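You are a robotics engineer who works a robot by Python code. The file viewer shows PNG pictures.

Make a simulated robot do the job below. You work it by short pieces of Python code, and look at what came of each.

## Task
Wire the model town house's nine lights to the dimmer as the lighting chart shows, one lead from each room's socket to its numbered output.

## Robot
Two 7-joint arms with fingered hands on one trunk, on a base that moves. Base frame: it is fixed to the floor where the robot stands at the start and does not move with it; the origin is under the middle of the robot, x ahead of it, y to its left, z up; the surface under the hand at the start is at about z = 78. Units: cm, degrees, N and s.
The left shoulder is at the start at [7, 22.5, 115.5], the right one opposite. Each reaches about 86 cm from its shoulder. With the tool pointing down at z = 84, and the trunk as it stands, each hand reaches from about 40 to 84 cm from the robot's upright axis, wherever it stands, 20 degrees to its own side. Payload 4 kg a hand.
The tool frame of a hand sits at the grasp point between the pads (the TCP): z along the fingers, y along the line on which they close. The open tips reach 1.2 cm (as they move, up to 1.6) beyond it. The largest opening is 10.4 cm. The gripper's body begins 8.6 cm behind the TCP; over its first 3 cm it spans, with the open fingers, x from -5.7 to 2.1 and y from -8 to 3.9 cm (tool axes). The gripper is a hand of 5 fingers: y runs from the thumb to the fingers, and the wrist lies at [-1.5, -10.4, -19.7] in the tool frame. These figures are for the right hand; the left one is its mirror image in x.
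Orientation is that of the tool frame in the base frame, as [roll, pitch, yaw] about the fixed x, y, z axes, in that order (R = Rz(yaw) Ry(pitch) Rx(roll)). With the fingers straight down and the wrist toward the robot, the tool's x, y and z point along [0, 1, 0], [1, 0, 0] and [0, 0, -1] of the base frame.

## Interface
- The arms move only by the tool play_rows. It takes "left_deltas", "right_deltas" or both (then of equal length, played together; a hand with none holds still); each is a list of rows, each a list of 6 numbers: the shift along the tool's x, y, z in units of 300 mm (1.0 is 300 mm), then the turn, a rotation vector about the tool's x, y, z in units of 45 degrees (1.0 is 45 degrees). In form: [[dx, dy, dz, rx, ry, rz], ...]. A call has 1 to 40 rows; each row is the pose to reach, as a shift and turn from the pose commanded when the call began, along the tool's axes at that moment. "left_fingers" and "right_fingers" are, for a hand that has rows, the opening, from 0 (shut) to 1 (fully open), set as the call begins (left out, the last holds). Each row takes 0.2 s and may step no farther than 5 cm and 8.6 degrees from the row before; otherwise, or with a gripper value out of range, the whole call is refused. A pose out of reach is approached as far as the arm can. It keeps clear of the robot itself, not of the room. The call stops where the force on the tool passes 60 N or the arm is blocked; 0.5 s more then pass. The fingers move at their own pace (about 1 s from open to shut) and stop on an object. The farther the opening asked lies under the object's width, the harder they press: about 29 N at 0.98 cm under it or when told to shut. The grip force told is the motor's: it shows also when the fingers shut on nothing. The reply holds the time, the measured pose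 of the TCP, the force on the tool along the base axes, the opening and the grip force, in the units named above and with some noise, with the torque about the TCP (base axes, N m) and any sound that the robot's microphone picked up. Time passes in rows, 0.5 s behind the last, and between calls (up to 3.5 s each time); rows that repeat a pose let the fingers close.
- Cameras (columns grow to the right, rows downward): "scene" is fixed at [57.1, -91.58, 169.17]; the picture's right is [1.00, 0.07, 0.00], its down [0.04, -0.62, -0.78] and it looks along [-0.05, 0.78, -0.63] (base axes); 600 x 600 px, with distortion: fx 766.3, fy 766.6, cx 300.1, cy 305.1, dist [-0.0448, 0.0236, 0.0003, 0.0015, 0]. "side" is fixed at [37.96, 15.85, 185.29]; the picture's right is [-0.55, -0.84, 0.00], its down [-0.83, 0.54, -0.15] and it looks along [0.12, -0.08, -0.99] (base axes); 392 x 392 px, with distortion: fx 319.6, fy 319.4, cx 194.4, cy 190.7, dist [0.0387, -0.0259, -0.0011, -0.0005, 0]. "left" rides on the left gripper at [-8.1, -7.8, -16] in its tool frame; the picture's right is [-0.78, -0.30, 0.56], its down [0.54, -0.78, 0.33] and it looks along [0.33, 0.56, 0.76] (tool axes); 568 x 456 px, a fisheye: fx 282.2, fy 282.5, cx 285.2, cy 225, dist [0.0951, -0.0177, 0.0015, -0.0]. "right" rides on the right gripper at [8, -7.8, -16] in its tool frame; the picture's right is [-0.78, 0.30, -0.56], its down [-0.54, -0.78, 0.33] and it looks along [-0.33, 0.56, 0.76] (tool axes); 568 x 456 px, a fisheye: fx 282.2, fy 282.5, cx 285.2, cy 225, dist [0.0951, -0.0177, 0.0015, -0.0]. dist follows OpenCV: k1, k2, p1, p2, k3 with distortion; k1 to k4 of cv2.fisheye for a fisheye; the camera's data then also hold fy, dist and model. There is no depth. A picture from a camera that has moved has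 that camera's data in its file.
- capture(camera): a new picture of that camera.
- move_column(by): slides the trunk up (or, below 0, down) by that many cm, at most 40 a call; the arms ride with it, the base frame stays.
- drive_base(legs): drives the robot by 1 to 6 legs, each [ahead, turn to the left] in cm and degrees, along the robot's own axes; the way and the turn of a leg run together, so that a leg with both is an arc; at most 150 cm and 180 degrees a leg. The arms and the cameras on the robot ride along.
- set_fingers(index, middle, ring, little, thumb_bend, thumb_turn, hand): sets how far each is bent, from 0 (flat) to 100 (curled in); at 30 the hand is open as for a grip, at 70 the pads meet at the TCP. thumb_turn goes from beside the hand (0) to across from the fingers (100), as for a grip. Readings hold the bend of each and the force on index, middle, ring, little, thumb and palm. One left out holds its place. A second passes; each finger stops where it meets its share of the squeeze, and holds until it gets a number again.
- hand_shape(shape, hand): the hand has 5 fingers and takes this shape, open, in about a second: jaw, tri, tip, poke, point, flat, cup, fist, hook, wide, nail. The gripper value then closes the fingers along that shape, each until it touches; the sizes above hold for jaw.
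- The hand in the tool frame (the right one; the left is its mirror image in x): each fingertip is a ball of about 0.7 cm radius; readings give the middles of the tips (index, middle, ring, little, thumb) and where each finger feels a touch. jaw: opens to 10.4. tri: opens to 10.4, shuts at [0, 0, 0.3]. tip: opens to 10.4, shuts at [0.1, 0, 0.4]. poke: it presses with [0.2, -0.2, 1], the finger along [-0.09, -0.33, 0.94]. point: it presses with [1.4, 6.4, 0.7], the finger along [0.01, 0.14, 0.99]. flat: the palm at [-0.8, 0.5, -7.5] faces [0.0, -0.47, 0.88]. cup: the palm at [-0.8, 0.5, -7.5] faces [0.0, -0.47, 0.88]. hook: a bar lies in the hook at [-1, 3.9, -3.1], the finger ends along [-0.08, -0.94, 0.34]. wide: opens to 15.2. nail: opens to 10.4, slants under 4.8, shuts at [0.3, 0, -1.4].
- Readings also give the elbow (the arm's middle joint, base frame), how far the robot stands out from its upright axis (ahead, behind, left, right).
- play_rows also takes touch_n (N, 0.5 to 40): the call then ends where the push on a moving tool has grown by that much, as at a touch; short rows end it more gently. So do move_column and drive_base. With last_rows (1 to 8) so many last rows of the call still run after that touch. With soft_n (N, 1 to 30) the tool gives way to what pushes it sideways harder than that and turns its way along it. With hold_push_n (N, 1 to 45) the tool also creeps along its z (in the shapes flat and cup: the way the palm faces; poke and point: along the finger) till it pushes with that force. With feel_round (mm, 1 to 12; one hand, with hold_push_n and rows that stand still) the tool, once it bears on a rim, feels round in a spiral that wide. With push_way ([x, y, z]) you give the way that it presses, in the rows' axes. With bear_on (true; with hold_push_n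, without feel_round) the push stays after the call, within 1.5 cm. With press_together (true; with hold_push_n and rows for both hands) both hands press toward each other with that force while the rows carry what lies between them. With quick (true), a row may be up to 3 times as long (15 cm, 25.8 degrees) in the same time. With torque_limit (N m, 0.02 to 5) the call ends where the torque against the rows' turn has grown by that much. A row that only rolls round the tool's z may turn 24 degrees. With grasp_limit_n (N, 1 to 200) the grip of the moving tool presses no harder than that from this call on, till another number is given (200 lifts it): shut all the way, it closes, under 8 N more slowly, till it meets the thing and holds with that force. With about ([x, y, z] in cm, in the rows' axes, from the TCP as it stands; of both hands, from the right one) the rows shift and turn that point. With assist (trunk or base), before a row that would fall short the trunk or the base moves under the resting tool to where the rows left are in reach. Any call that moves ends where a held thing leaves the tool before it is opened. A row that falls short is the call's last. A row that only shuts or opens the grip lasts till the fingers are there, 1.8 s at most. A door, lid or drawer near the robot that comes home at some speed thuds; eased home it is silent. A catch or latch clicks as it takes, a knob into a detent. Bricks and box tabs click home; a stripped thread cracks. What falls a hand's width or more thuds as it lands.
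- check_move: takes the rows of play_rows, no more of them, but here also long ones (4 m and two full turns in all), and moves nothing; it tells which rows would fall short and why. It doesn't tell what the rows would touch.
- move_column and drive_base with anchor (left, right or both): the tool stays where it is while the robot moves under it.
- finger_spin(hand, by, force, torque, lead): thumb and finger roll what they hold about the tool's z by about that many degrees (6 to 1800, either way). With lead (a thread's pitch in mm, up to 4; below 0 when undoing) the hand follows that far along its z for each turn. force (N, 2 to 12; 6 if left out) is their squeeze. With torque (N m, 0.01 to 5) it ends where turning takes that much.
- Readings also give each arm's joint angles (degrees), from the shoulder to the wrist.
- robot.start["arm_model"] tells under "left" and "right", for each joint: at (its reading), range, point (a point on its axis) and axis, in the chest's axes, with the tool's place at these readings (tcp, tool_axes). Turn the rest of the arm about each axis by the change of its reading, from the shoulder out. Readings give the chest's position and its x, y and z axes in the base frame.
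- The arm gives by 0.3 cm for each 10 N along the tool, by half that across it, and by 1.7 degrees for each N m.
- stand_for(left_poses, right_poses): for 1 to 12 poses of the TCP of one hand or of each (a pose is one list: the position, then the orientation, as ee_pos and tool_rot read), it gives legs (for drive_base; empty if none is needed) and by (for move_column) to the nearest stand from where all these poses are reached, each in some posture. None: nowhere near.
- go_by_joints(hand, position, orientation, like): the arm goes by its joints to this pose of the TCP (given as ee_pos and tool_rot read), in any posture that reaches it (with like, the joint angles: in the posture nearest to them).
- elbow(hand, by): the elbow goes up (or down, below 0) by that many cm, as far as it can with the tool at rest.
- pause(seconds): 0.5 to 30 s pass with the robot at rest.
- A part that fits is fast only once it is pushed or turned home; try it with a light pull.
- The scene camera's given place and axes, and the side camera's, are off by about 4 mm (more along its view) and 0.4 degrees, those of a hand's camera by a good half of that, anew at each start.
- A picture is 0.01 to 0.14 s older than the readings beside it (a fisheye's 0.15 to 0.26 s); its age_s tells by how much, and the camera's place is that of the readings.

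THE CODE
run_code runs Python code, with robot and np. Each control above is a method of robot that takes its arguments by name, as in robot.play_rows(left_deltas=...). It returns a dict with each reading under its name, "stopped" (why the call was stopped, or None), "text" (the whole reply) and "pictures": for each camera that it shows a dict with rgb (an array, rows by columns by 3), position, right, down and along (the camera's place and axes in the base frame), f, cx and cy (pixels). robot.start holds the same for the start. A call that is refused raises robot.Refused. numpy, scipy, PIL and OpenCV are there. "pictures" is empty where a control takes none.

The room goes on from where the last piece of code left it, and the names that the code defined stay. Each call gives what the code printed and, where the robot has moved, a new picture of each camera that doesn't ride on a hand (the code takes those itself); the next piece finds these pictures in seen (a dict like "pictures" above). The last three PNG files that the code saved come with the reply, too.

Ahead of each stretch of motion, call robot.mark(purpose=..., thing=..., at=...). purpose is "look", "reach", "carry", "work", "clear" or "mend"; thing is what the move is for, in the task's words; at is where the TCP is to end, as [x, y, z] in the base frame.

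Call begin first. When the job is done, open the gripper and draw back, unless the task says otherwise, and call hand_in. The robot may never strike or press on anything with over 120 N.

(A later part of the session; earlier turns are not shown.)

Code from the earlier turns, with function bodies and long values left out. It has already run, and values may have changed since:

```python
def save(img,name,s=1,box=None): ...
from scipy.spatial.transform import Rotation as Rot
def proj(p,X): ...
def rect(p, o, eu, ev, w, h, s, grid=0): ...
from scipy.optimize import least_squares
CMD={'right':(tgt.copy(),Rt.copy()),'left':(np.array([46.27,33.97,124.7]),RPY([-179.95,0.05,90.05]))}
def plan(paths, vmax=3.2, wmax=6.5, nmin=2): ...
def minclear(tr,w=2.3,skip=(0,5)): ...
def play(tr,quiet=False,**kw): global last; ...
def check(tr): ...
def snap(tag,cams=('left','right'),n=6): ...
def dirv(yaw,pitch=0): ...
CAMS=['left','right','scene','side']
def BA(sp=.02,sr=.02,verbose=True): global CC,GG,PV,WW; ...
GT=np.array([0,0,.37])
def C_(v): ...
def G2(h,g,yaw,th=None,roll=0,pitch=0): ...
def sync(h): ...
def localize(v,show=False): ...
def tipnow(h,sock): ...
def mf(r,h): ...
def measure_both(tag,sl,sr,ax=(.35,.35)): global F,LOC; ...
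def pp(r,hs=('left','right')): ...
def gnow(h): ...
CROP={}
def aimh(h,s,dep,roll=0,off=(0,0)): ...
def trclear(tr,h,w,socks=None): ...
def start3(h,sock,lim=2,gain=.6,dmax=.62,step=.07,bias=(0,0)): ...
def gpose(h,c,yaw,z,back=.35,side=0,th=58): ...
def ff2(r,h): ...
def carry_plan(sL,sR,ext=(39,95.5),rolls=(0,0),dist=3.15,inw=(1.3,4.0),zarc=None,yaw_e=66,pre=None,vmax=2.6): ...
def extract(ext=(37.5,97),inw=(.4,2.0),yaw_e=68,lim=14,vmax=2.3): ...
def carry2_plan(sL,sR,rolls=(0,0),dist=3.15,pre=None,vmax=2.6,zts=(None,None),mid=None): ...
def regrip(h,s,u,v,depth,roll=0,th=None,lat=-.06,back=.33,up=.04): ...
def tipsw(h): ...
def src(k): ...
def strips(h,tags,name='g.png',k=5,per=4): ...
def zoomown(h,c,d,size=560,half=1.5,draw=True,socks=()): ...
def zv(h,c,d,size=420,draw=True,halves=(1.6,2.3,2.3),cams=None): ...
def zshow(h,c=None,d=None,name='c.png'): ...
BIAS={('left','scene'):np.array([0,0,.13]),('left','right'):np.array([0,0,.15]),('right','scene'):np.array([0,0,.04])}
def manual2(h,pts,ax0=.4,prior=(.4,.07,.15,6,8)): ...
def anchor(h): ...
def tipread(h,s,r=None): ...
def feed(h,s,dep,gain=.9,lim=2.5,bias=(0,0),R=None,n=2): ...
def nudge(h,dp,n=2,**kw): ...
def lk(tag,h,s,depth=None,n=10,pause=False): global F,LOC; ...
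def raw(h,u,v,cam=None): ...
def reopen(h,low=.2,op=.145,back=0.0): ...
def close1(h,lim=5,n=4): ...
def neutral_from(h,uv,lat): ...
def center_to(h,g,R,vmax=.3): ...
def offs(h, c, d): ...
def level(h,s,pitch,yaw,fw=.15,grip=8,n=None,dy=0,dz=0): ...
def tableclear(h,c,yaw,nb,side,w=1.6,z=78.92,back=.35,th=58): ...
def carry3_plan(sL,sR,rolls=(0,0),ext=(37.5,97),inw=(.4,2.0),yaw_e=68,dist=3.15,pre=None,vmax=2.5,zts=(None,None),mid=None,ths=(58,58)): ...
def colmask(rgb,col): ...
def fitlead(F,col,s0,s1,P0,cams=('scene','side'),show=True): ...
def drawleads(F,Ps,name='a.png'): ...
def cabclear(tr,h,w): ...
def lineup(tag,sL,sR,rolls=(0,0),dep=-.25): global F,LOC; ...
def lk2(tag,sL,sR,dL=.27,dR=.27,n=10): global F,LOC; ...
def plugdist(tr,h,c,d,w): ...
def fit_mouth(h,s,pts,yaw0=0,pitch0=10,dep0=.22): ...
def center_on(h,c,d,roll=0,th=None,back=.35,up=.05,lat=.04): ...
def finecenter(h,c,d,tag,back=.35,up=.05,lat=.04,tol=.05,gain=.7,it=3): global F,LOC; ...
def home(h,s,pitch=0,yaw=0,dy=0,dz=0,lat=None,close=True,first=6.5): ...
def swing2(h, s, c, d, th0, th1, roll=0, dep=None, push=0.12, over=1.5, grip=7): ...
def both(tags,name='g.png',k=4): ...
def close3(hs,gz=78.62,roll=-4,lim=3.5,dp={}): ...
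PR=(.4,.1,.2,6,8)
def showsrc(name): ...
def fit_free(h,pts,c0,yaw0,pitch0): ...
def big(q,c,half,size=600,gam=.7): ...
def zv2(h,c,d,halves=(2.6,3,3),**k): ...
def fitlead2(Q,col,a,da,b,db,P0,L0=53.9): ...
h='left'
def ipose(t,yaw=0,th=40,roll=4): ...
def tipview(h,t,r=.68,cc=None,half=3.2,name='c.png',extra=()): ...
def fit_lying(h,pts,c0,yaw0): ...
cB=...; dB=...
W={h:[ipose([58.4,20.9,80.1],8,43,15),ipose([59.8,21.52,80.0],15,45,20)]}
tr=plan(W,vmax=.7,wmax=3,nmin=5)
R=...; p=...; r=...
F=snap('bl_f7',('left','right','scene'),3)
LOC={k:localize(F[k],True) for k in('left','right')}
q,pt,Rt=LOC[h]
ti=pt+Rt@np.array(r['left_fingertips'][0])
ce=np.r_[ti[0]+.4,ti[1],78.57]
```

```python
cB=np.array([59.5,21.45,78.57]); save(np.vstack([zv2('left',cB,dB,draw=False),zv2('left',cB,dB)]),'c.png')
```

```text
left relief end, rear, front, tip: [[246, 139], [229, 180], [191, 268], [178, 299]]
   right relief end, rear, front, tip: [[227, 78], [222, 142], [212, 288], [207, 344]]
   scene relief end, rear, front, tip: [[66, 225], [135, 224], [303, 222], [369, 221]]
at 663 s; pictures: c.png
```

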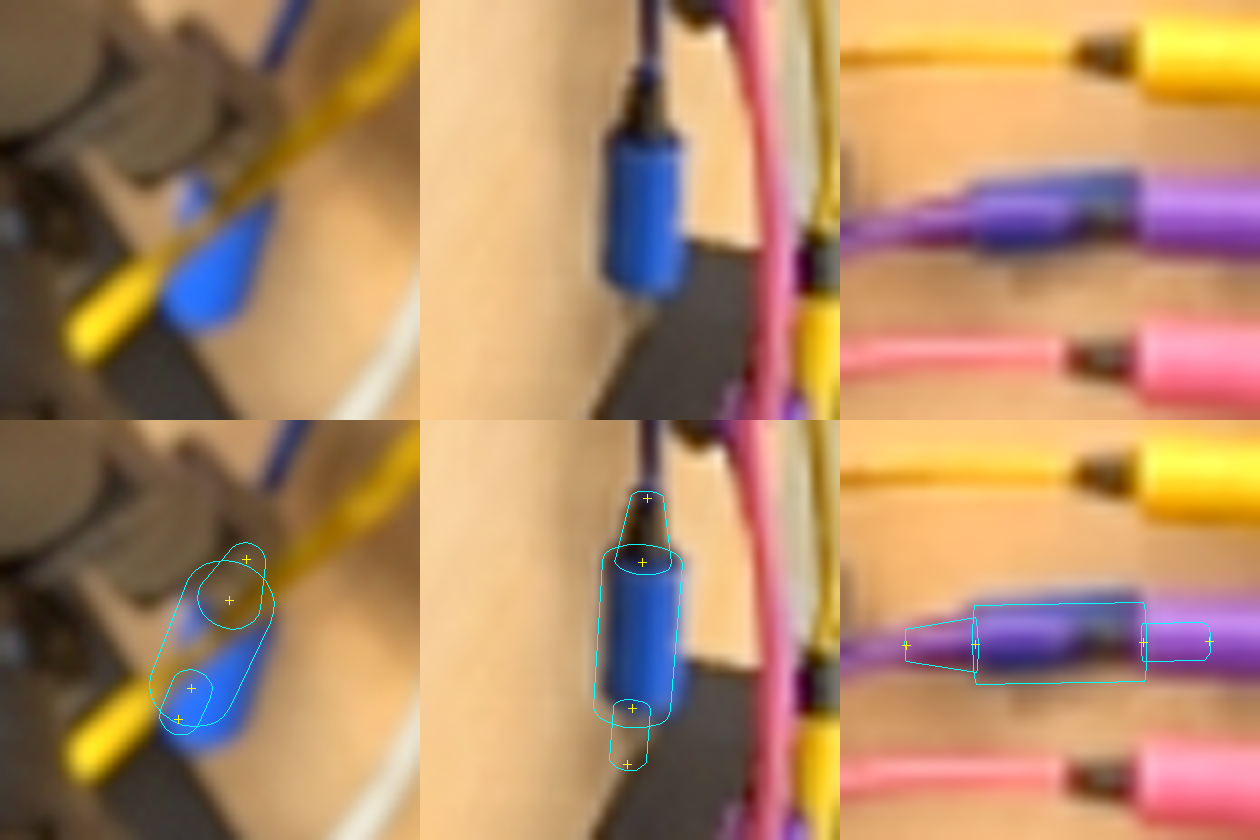

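```python
cB,dB=fit_lying('left',[('left',-1.2,228,200,8),('left',1.2,205,292,6),('right',-1.2,224,140,6),('right',1.2,222,285,6),('scene',-1.2,133,218,5),('scene',1.2,300,203,7)],cB,8)
Q=[C_(F['scene']),LOC['left'][0]]
ims=[]
# where the blue and yellow cables run now: back-project the own camera's and the scene camera's view on the table
save(np.vstack([rect(q,[64,27,78.25],[0,-1,0],[-1,0,0],14,18,45).transpose(1,0,2) for q in Q][0:2]),'a.png')
showsrc('rect')
```

```text
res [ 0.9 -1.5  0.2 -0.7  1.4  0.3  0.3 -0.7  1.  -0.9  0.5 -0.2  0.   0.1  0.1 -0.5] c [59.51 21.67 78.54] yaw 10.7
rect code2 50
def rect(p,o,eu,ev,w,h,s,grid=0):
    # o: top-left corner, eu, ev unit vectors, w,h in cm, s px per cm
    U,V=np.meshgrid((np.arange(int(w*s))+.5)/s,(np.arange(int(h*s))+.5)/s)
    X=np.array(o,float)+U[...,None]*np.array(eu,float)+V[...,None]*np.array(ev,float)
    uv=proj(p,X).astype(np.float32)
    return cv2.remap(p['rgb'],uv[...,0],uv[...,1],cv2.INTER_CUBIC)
at 663 s; pictures: a.png
```

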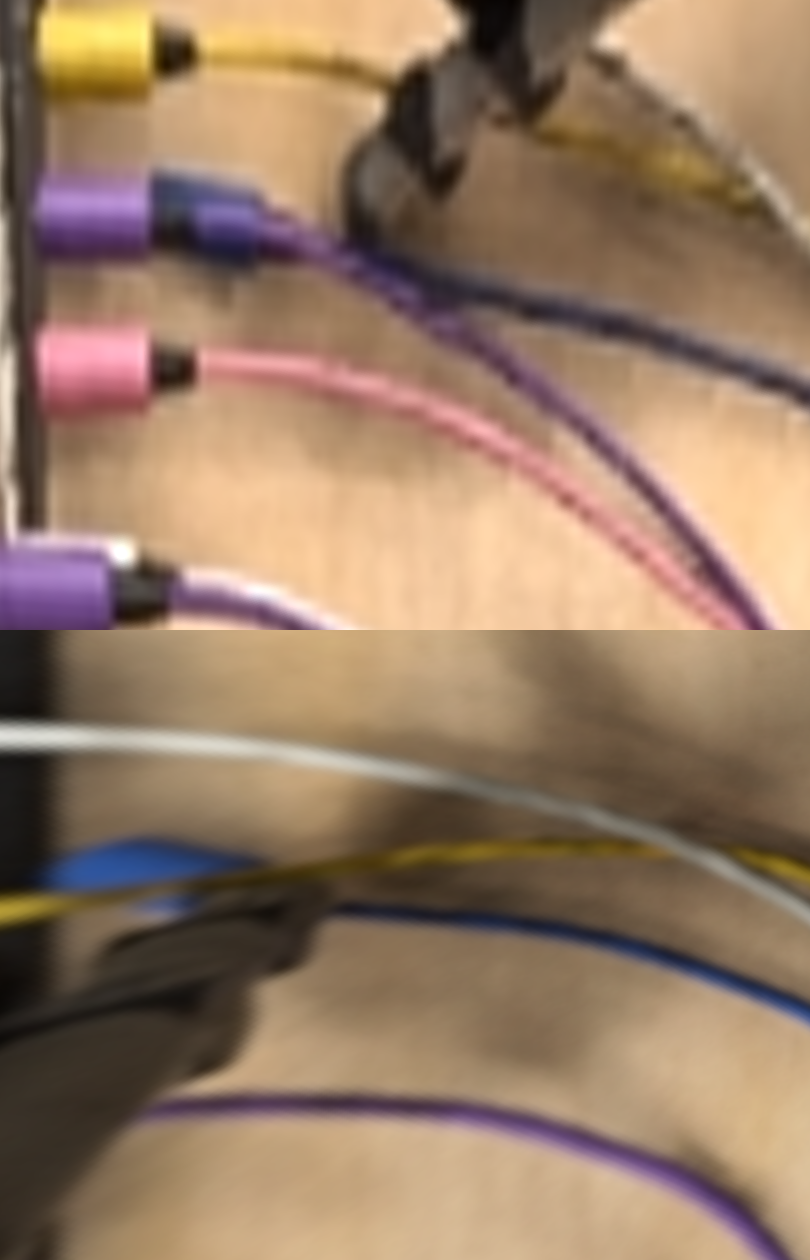

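```python
sync(h)
robot.mark(purpose='mend',thing='pinch the fallen blue plug from behind',at=list(cB+[-.8,-.1,.4]))
tr=plan({h:[ipose([55.0,20.3,80.2],15,46,18),ipose([53.8,19.9,81.9],15,49,13)]},vmax=1.0,wmax=4,nmin=3); print(len(tr[h]),check(tr))
W={h:[G2(h,[51.6,22.3,83.2],15,55,5),G2(h,[51.2,19.45,81.5],15,58,0),G2(h,[52.0,19.5,79.4],15,58,0),G2(h,[54.0,20.45,79.15],14,58,0),G2(h,[56.3,21.08,79.05],12,58,0)]}
r=play(tr,quiet=True)
tr=plan(W,vmax=1.1,wmax=4); tr[h].append(tr[h][-1]); c=check(tr); print(len(tr[h]),c,minclear(tr,1.7),cabclear(tr,h,1.7))
print([ (p+R@GT).round(1).tolist() for p,R in tr[h]])
assert 'every row' in c and minclear(tr,1.7)[h]['table'][0]>.05
r=play(tr,quiet=True,left_fingers=.165,grasp_limit_n=3.5); pp(r,[h])
F=snap('bl_f8',CAMS,5); LOC={k:localize(F[k],True) for k in('left','right')}
print(LOC[h][1],CMD[h][0],r['left_ee_pos'])
save(np.vstack([zv2('left',cB,dB,draw=False),zv2('left',cB,dB)]),'c.png')
save(np.hstack([big(LOC['left'][0],[57,21.5,79.5],6),big(C_(F['scene']),[57,21.5,79.5],7)]),'a.png')
```

```text
4 every row is in reach
17 every row is in reach {'left': {'table': (0.94, 1, 15)}} {'purple': (-0.79, 14, [54.0, 18.0, 80.0]), 'yellow': (-0.67, 10, [52.0, 22.0, 79.0]), 'blue': (0.44, 16, [56.0, 21.0, 78.0]), 'pink': (1.34, 10, [51.0, 14.0, 80.0]), 'white': (0.77, 15, [52.0, 25.0, 80.0])}
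[[52.3, 25.0, 83.1], [52.1, 24.4, 83.2], [51.9, 23.7, 83.2], [51.7, 22.8, 83.2], [51.5, 22.0, 83.2], [51.4, 20.8, 82.8], [51.2, 19.8, 82.2], [51.2, 19.5, 81.4], [51.5, 19.5, 80.2], [52.0, 19.5, 79.4], [52.8, 19.8, 79.2], [53.7, 20.3, 79.2], [54.5, 20.6, 79.1], [55.2, 20.8, 79.1], [55.8, 21.0, 79.1], [56.3, 21.1, 79.0], [56.3, 21.1, 79.0]]
left pos [56.02, 21.26, 79.3] w 1.36 g 0.0 ff 0.0 0.1 ang None tips [-0.05, 1.49, 0.49] [0.05, -1.58, 0.32] F [-0.7, -0.9, -0.5] None
  localize left [ 0.05  0.01  0.01 -0.    0.01 -0.02] 5 pts, median err 0.17 max 1.0
  localize right [-0.01 -0.01 -0.01 -0.01  0.03  0.08] 7 pts, median err 0.15 max 0.4
[56.04160098 21.22476387 79.22625145] [55.993079   21.01476193 79.24607013] [56.02, 21.26, 79.3]
   left relief end, rear, front, tip: [[215, 158], [217, 190], [221, 256], [223, 279]]
   right relief end, rear, front, tip: [[226, 89], [222, 150], [214, 288], [211, 341]]
   scene relief end, rear, front, tip: [[69, 239], [138, 234], [303, 222], [368, 217]]
at 669 s; pictures: scene, side, c.png, a.png
```

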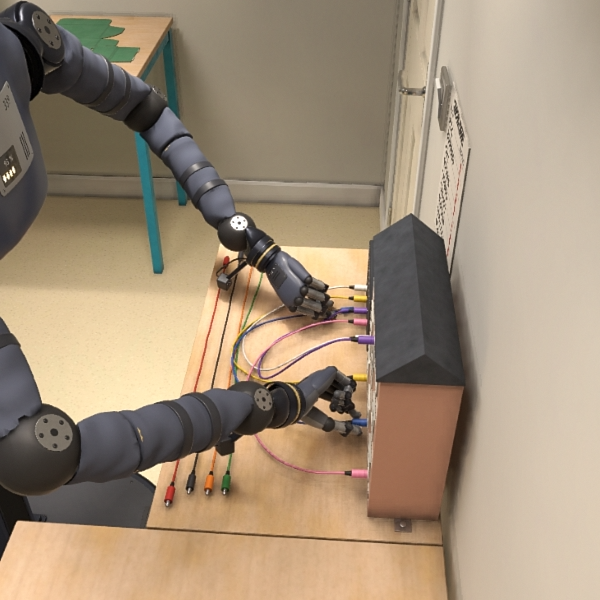

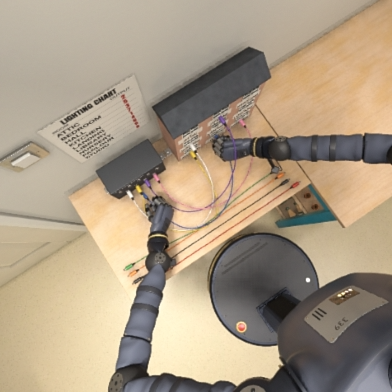

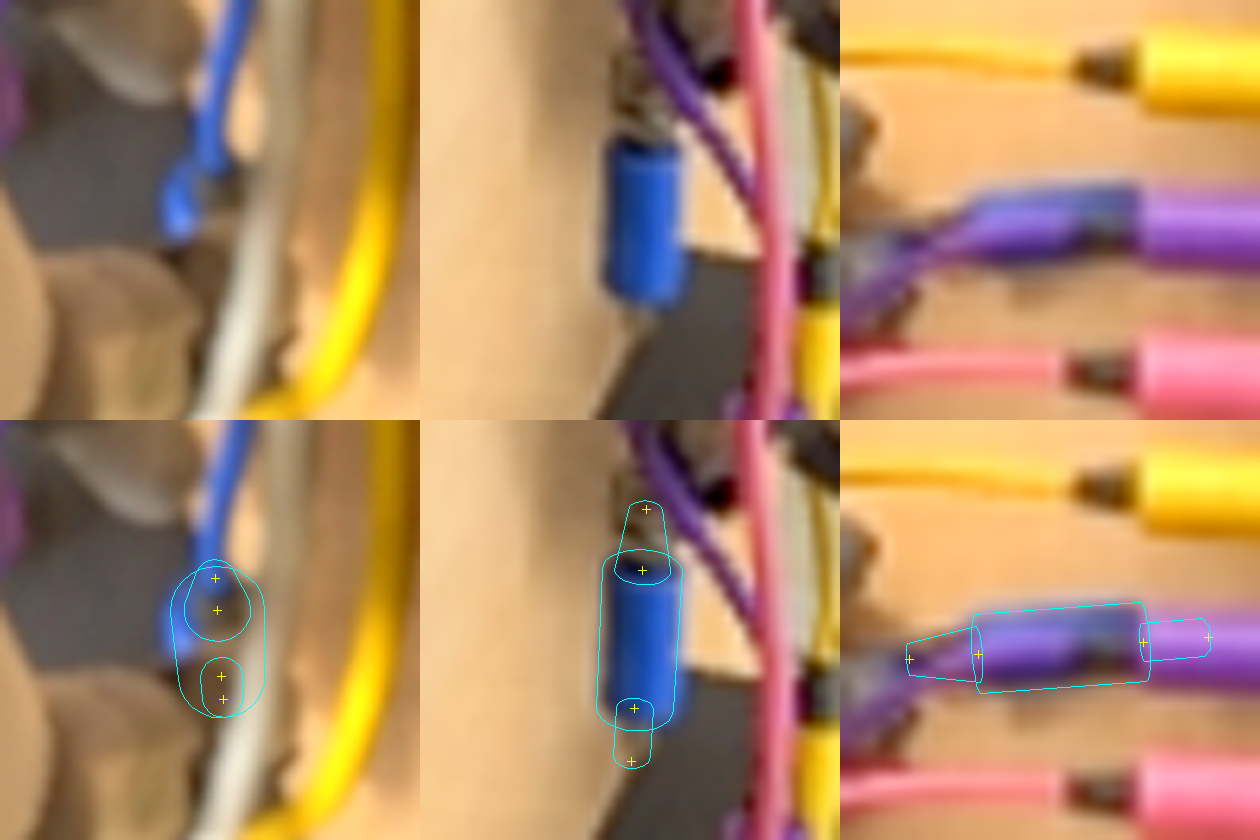

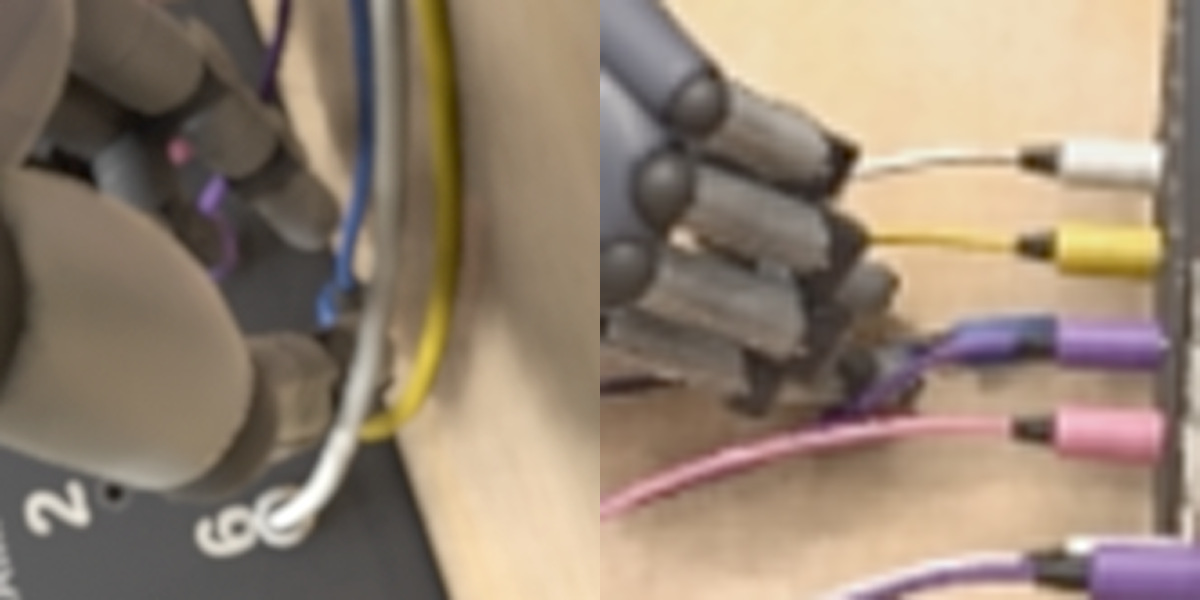

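```python
sync(h)
yw=10.7; p,R=gpose(h,cB,yw,78.97,back=.45,side=-.06); p0=CMD[h][0]; dd=dirv(yw)
L=(p-p0)@dd; print(p,L)
tr={h:[(p-dd*s+[0,0,z],R) for s,z in((L-.2,.2),(L-.6,.12),(1.5,.06),(.9,.03),(.4,0),(.1,0),(0,0),(0,0))]}
r=play(tr,quiet=True,left_fingers=.185); pp(r,[h])
F=snap('bl_f9',('left','right','scene'),5); LOC={k:localize(F[k],True) for k in('left','right')}
print(LOC[h][1],CMD[h][0],r['left_ee_pos']); offs(h,cB,dB)
zshow(h,cB,dB)
save(np.hstack([big(LOC['left'][0],[58,21.5,79.5],6),big(C_(F['scene']),[58,21.5,79.5],7)]),'a.png')
```

```text
[58.76779047 21.51346796 78.97      ] 2.7323913891942175
left pos [58.82, 21.5, 78.97] w 1.69 g 0.1 ff 0.0 0.1 ang None tips [0.07, 1.8, 0.51] [0.03, -1.78, 0.31] F [-1.5, -0.6, -1.9] None
  localize left [ 0.04 -0.11 -0.05  0.09 -0.04 -0.07] 7 pts, median err 0.21 max 0.9
  localize right [ 0.01 -0.02 -0.02 -0.01  0.03  0.07] 7 pts, median err 0.13 max 0.4
[58.62173881 21.42146134 78.95251013] [58.76779047 21.51346796 78.97      ] [58.82, 21.5, 78.97]
   plug from G: across -0.08 (want .04) up -0.21 (want -.05) pinch behind middle 0.61
   left relief end, rear, front, tip: [[211, 113], [216, 171], [228, 291], [232, 332]]
   right relief end, rear, front, tip: [[229, 54], [225, 133], [214, 313], [210, 380]]
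   scene relief end, rear, front, tip: [[36, 246], [121, 240], [324, 225], [404, 219]]
at 671 s; pictures: scene, side, c.png, a.png
```

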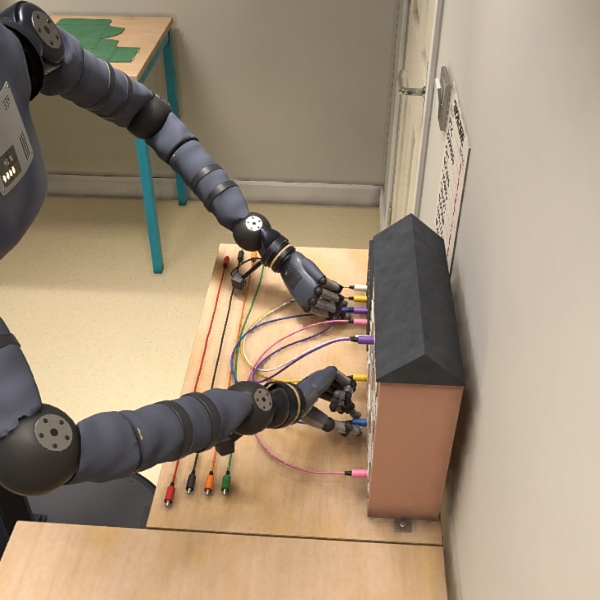

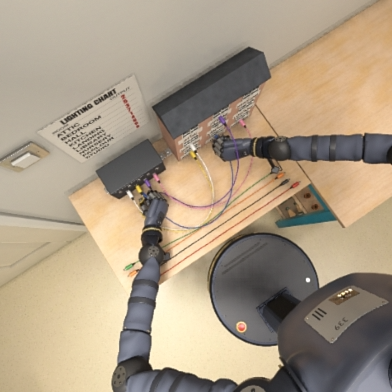

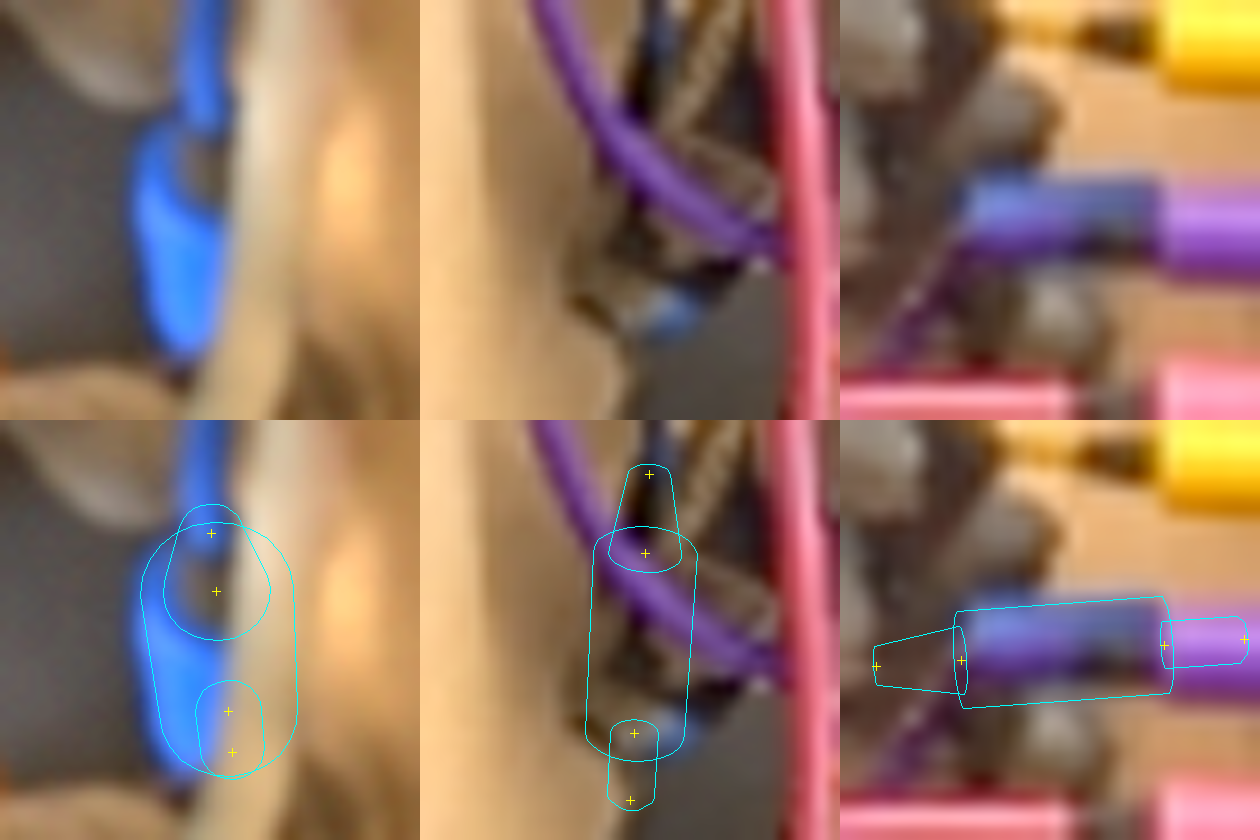

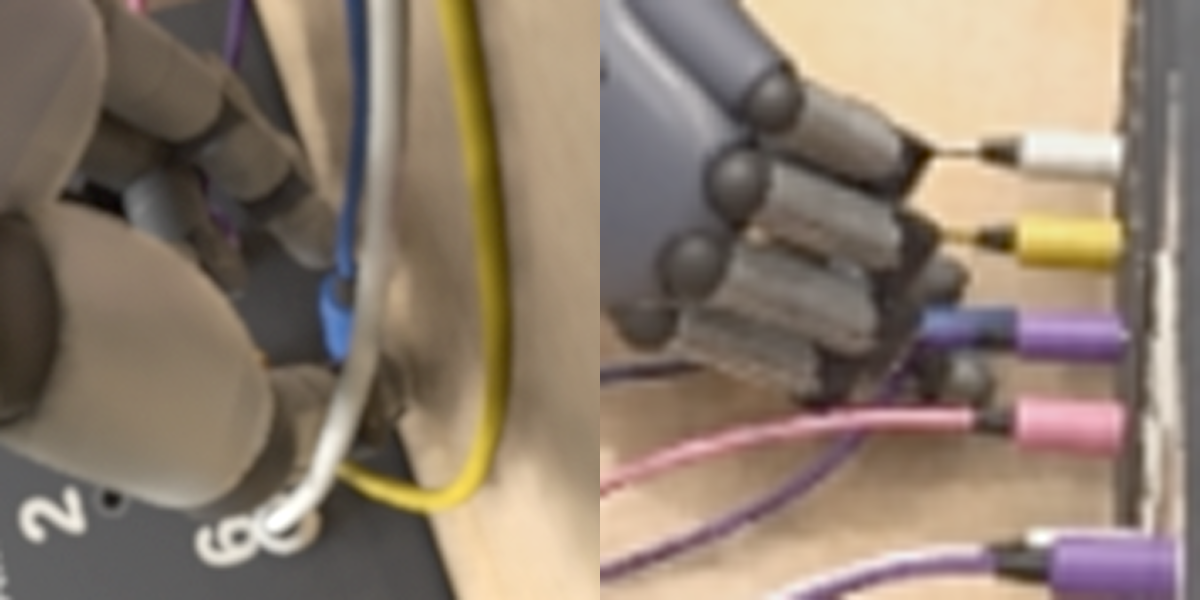

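```python
r=close3(['left'],dp={'left':(.12,.03,0)})
F=snap('bl_f10',('left','right','scene'),4); LOC={k:localize(F[k],True) for k in('left','right')}
print(LOC[h][1],CMD[h][0],r['left_ee_pos']); offs(h,cB,dB)
zshow(h,cB,dB)
```

```text
left pos [58.9, 21.47, 78.93] w 0.2 g 3.3 ff 5.7 4.6 ang [-7, 13] tips [-0.09, 1.2, 0.49] [0.1, -1.1, 0.36] F [-0.33, -0.83, 2.63] None
  localize left [ 0.04 -0.04  0.    0.04 -0.01 -0.06] 6 pts, median err 0.41 max 0.8
  localize right [ 0.   -0.02 -0.03 -0.01  0.03  0.07] 7 pts, median err 0.14 max 0.4
[58.77859366 21.33875232 78.95583836] [58.88525108 21.55690731 78.83295764] [58.9, 21.47, 78.93]
   plug from G: across -0.22 (want .04) up -0.20 (want -.05) pinch behind middle 0.47
   left relief end, rear, front, tip: [[205, 112], [211, 171], [222, 291], [226, 332]]
   right relief end, rear, front, tip: [[228, 55], [224, 134], [213, 313], [209, 381]]
   scene relief end, rear, front, tip: [[36, 246], [121, 240], [324, 225], [404, 219]]
at 672 s; pictures: scene, side, c.png
```

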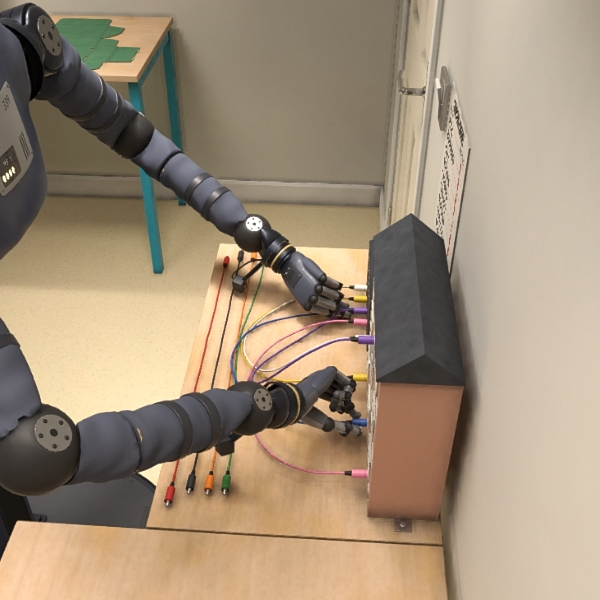

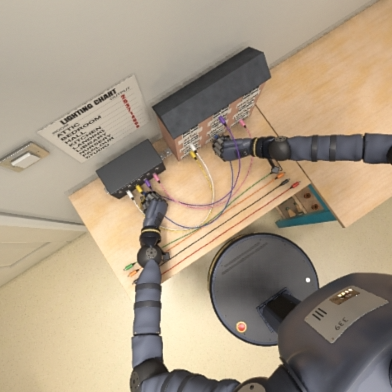

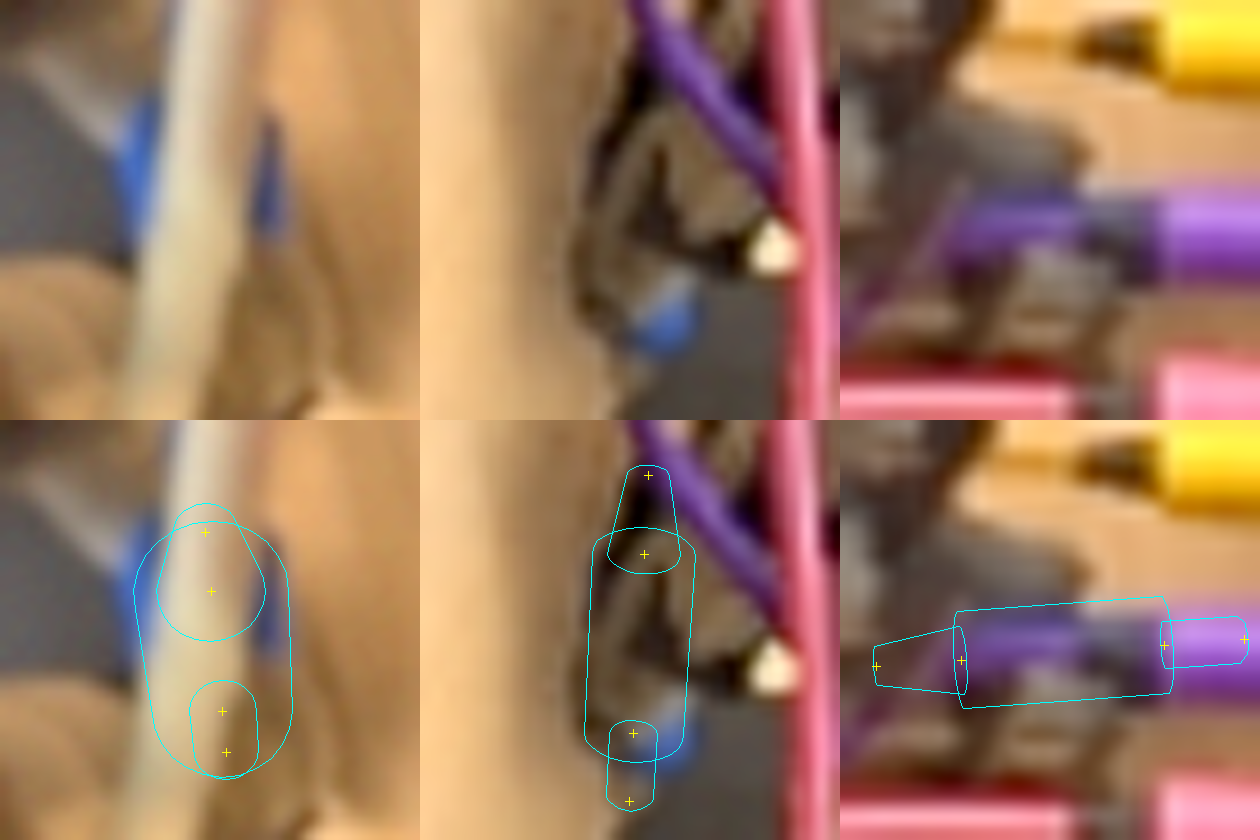

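```python
g=gnow(h); e=WW[3]+[-3.15,0,.28]
robot.mark(purpose='carry',thing='the blue lead\'s plug to output 3',at=list(e))
p,R=CMD[h]; r=play({h:[(p+[-a,-a*.3,b],R) for a,b in((.05,.25),(.35,.5),(.9,.8))]},quiet=True,grasp_limit_n=10); pp(r,[h])
if min(ff2(r,h))>2.5:
    W={h:[G2(h,[56.7,20.3,80.4],7,roll=-3),G2(h,[56.5,20.1,83.0],4,roll=-1),G2(h,[57.9,20.15,85.1],1,roll=0),G2(h,e,0,roll=0)]}
    tr=plan(W,vmax=1.1,wmax=4); tr[h].append(tr[h][-1]); print(len(tr[h]),check(tr))
    r=play(tr,quiet=True); pp(r,[h])
    measure_both('bl_g1',3,None); zshow('left')
```

```text
left pos [57.95, 21.09, 79.9] w 0.35 g 4.5 ff 5.7 5.5 ang [11, 26] tips [-0.1, 0.95, 0.5] [0.16, -1.11, 0.3] F [-0.1, -0.5, 0.2] None
12 every row is in reach
left pos [59.69, 20.11, 85.62] w 0.38 g 4.5 ff 5.5 5.6 ang [10, 23] tips [-0.1, 0.95, 0.5] [0.16, -1.11, 0.3] F [-0.2, 0.7, -0.9] None
  localize left [ 0.01 -0.01 -0.07  0.03 -0.01 -0.05] 11 pts, median err 0.17 max 1.1
  localize right [ 0.01 -0.02 -0.02 -0.01  0.03  0.07] 7 pts, median err 0.14 max 0.4
  inhand left ax,lat,up,yaw,pitch [ 0.52 -0.06  0.07 -0.02  0.02] sd [0.04 0.04 0.03 0.3  0.3 ]
  inhand left ax,lat,up,yaw,pitch [-0.02  0.17 -0.1  -0.09  3.86] sd [0.01 0.01 0.01 0.41 0.32]
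   left ax 0.87 c [60.68 20.04 85.11] d [ 0.998 -0.     0.066] tip [62.82 20.04 85.25]
    left tool [59.53 20.16 85.6 ] cmd [59.6  20.17 85.6 ] meas [59.68, 20.1, 85.62] tip-socket [-0.24 -0.12  0.12]
   left relief end, rear, front, tip: [[225, 98], [221, 162], [213, 294], [210, 339]]
   right relief end, rear, front, tip: [[241, 33], [230, 119], [204, 318], [194, 394]]
   scene relief end, rear, front, tip: [[23, 229], [112, 228], [327, 226], [412, 225]]
at 676 s; pictures: scene, side, a.png, c.png
```

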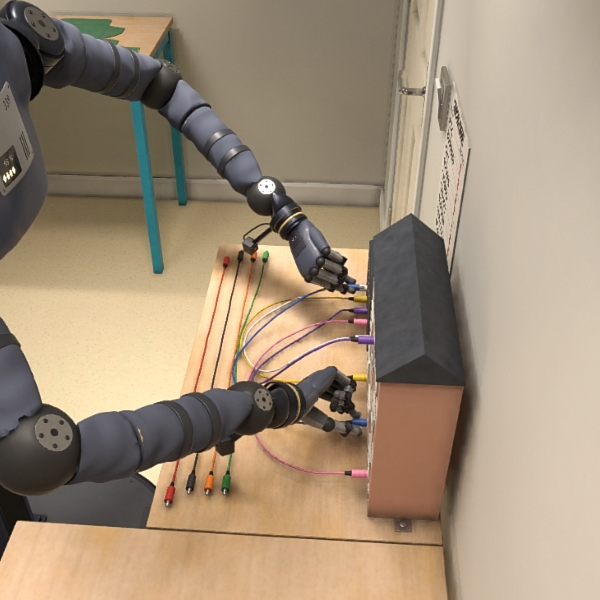

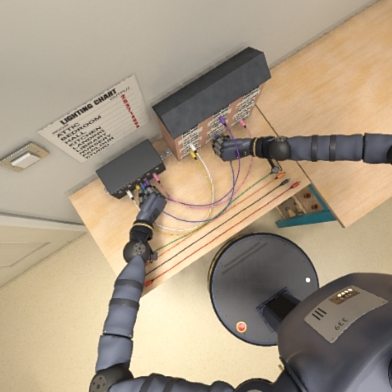

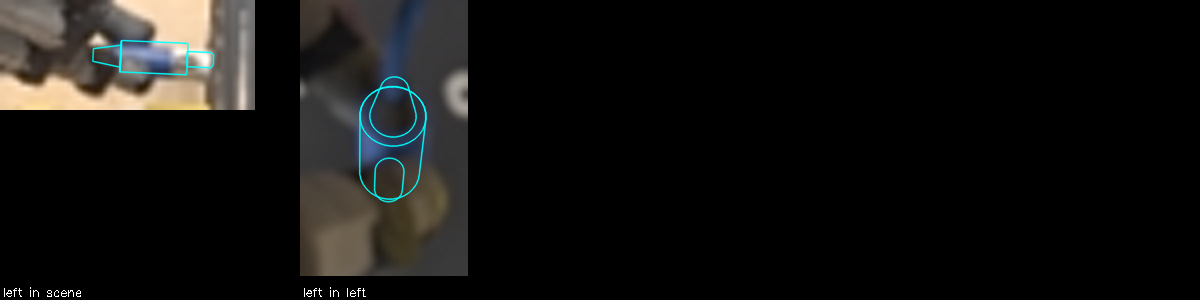

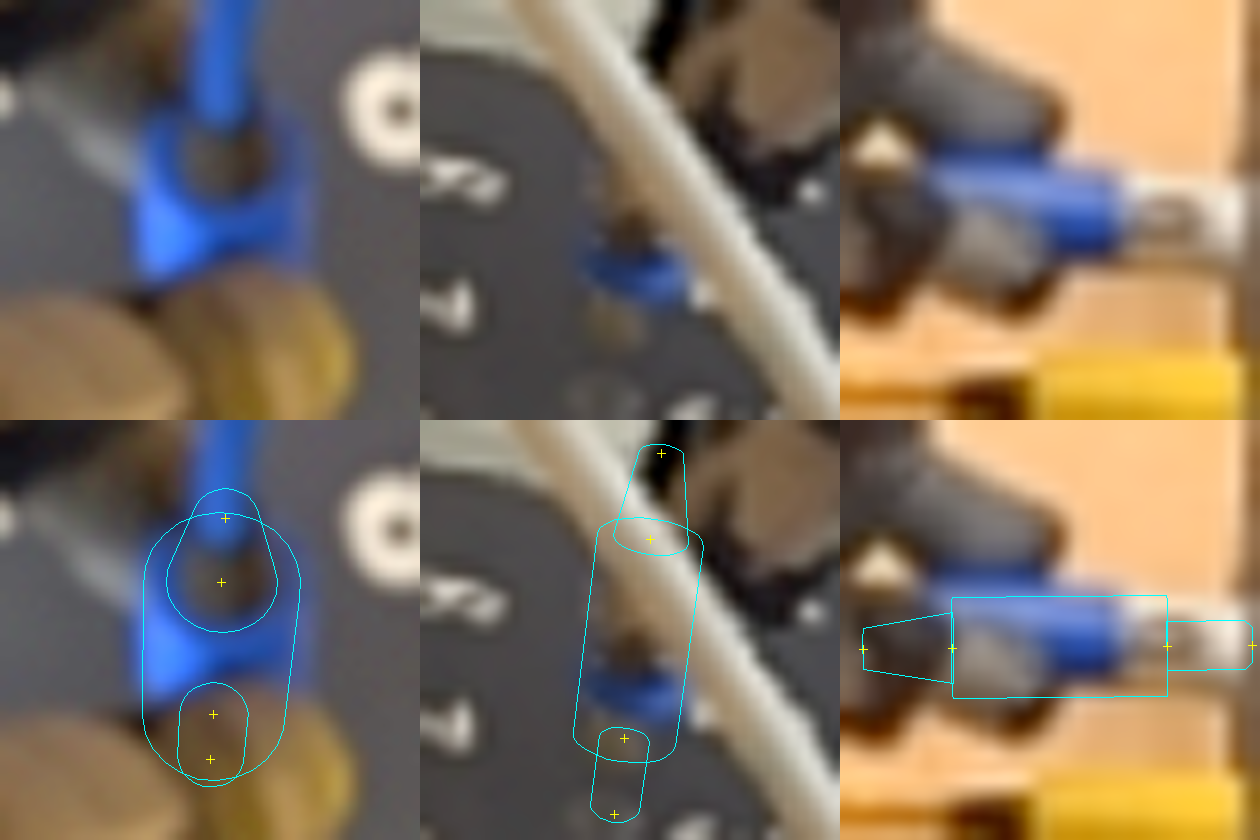

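```python
def man(h,pts,ax0=.4,tol=2.2):
    assert all(0<=p[2]<420 and 0<=p[3]<420 for p in pts)
    c,d=manual2(h,pts,ax0,prior=PR)
    e=[]
    for cam,s,u,v,sg in pts:
        qq,u0,v0,k=CROP[h,cam]; e+=list((((proj(qq,c+d*s+BIAS.get((h,cam),0))-[u0,v0]+.5)*k-.5)-[u,v])/sg)
    assert np.abs(e).max()<tol, 'bad fit'
    return c,d
def lineup2(tag,sL,sR,rolls=(0,0),dep=-.25):
    for hh,s,ro in(('left',sL,rolls[0]),('right',sR,rolls[1])):
        if s is None: continue
        p,R=aimh(hh,s,dep,ro); a=np.degrees(Rot.from_matrix(CMD[hh][1].T@R).magnitude()); print(hh,'move',(p-CMD[hh][0]).round(2),'turn',round(a,1))
        assert np.linalg.norm(p-CMD[hh][0])<1.3 and a<11
    lineup(tag,sL,sR,rolls,dep)
c,d=man('left',[('left',-1.2,223,160,4),('left',-2.2,222,106,7),('right',1.2,216,272,7),('right',2.05,194,332,10),('scene',1.2,280,212,5),('scene',2.1,360,220,7)],.35)
print(tipnow('left',3)); offs(h,c,d)
lineup2('bl_g2',3,None)
```

```text
left x [-0.03 -0.03 -0.15  1.74 -0.17] sd [0.04 0.04 0.03 1.57 1.02] res [ 0.2  0.4 -0.4 -0.5 -0.  -0.3  0.7  0.7 -0.1  0.5 -0.  -0.1 -0.1 -0.3 -0.7  0.3 -0. ] 
   c [60.15 20.25 85.06] yaw,pitch [-1.8 -0.2] tip [62.29 20.18 85.05]
[-0.77  0.01 -0.07]
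   plug from G: across -0.10 (want .04) up -0.34 (want -.05) pinch behind middle 0.30
left move [ 0.52 -0.1   0.06] turn 1.8
left tip [-0.35 -0.08  0.01] tool [59.94 19.98 85.67] cmd [60.04 20.06 85.66] reading [60.11, 20.03, 85.64] (5.6, 5.6)
   left relief end, rear, front, tip: [[210, 116], [214, 173], [222, 288], [225, 328]]
   right relief end, rear, front, tip: [[260, 36], [243, 122], [202, 319], [186, 394]]
   scene relief end, rear, front, tip: [[29, 213], [118, 217], [332, 226], [417, 230]]
at 677 s; pictures: scene, side, b.png
```

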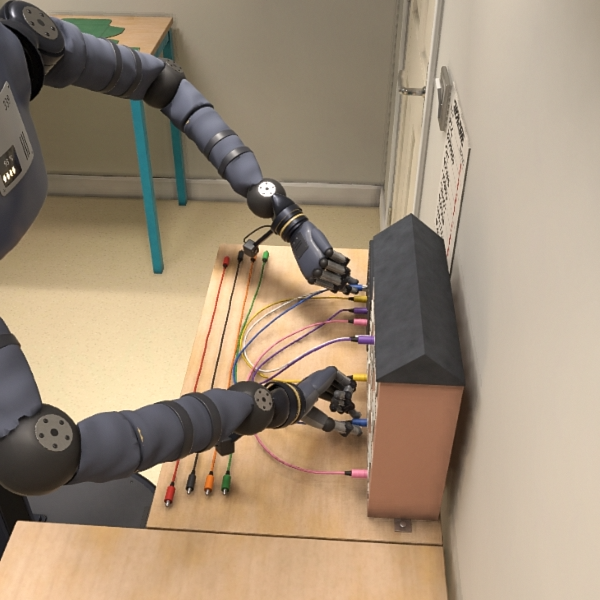

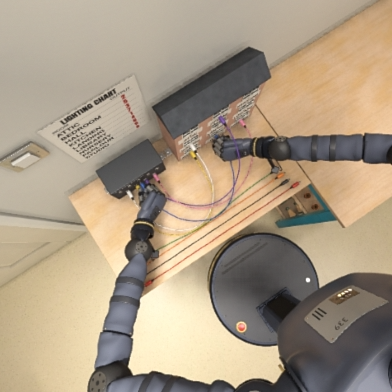

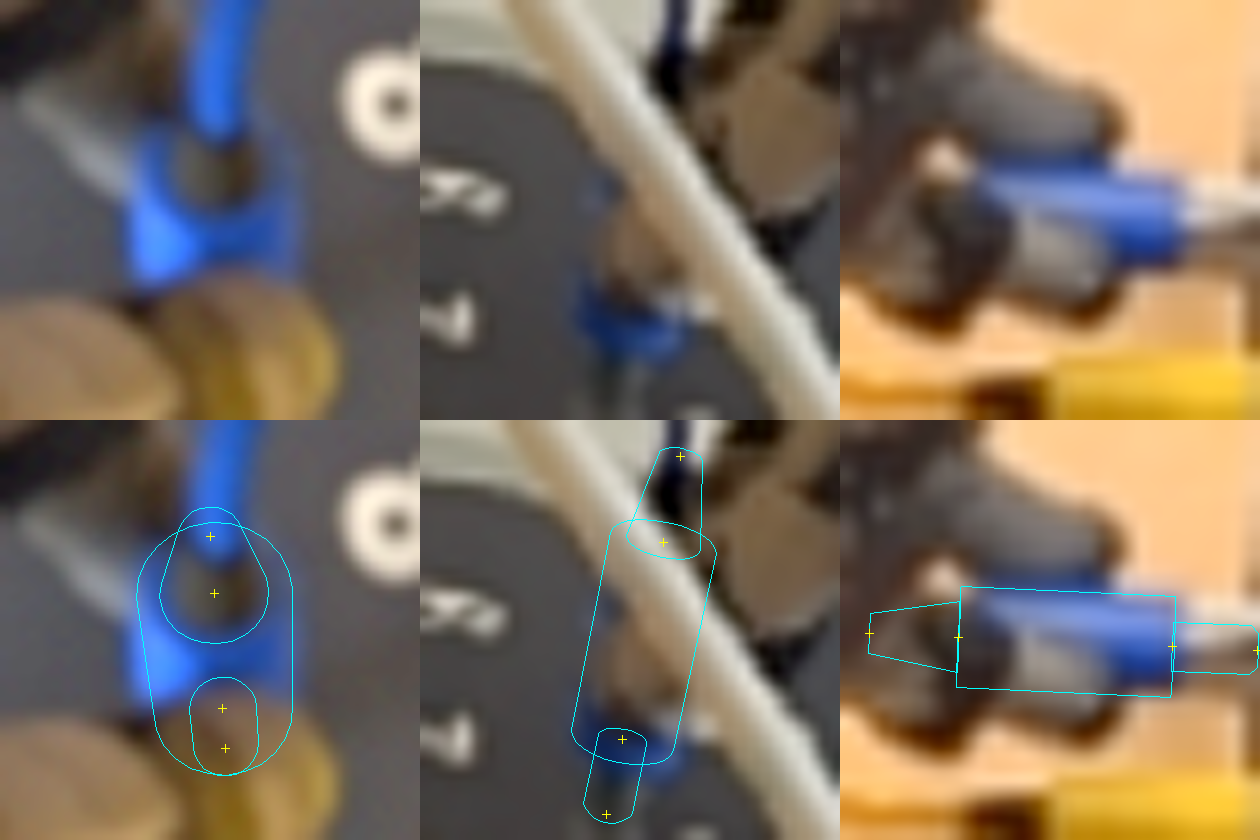

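```python
robot.mark(purpose='work',thing='start the blue plug into output 3',at=list(CMD['left'][0]+[.6,0,0]))
start3('left',3,lim=3.2,gain=.85,dmax=.72,step=.08,bias=(.03,0))
lk('bl_g3','left',3,.27,n=6)
```

```text
left start: row depth 0.32 depth by reading 0.04 moved [ 0.39 -0.03  0.03] F [-0.8, 0.9, 0.1] ff 9.7 9.7 tips [-0.09, 0.86, 0.51] [0.07, -1.13, 0.33] the force on the tool changed by as much as w
left rigid tip [ 0.19 -0.05  0.06] tool [60.48 20.01 85.72] reading [60.5, 20.0, 85.67] cmd [60.47 20.15 85.65]
   left relief end, rear, front, tip: [[212, 115], [215, 171], [223, 286], [225, 325]]
   right relief end, rear, front, tip: [[260, 38], [243, 123], [203, 317], [187, 390]]
   scene relief end, rear, front, tip: [[36, 212], [125, 216], [339, 225], [424, 228]]
at 679 s; pictures: scene, side, c.png
```

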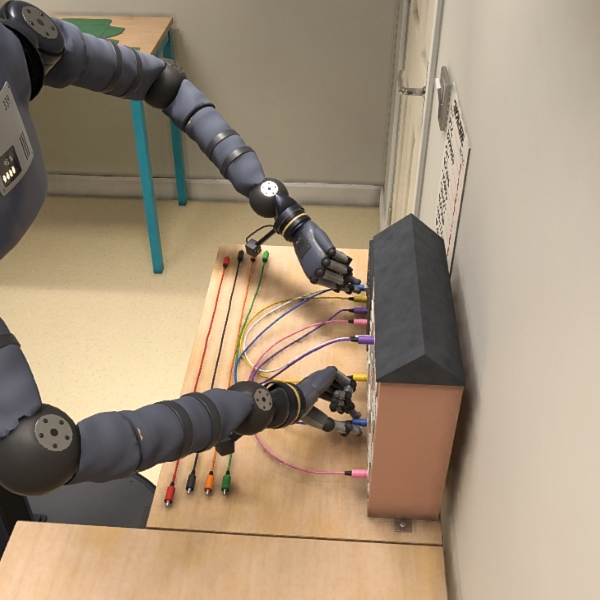

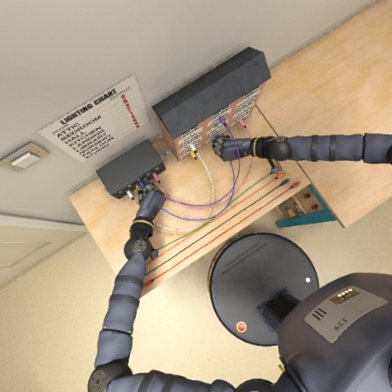

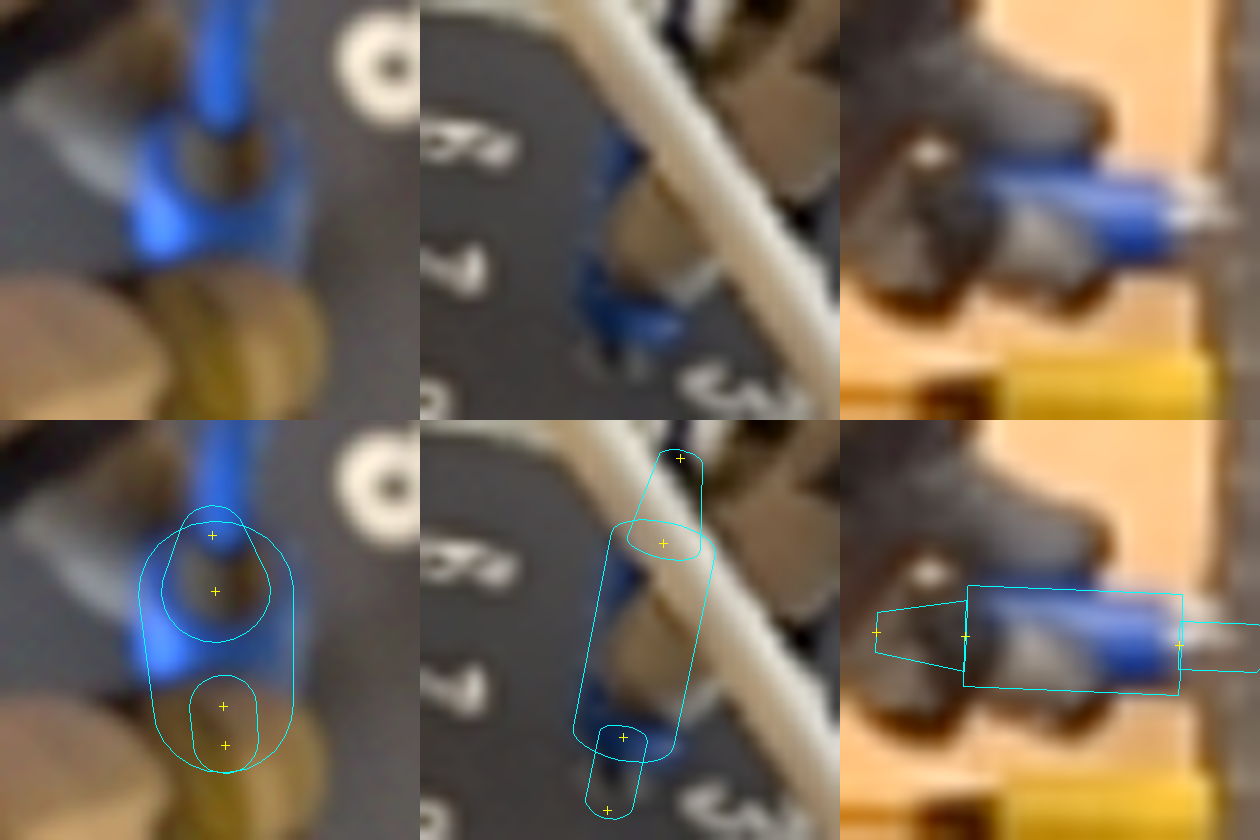

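```python
r=nudge('left',[.3,.1,.04],n=3)
lk('bl_g4','left',3,.27,n=5)
```

```text
left nudge [0.3, 0.1, 0.04] F [-4.28, -0.99, 0.4] ff (11.7, 10.7) None []
left rigid tip [0.29 0.04 0.09] tool [60.59 20.1  85.75] reading [60.56, 20.11, 85.73] cmd [60.77 20.25 85.69]
   left relief end, rear, front, tip: [[211, 114], [214, 172], [222, 289], [224, 329]]
   right relief end, rear, front, tip: [[257, 40], [240, 125], [200, 318], [184, 391]]
   scene relief end, rear, front, tip: [[36, 212], [125, 216], [339, 225], [424, 228]]
at 680 s; pictures: scene, side, c.png
```

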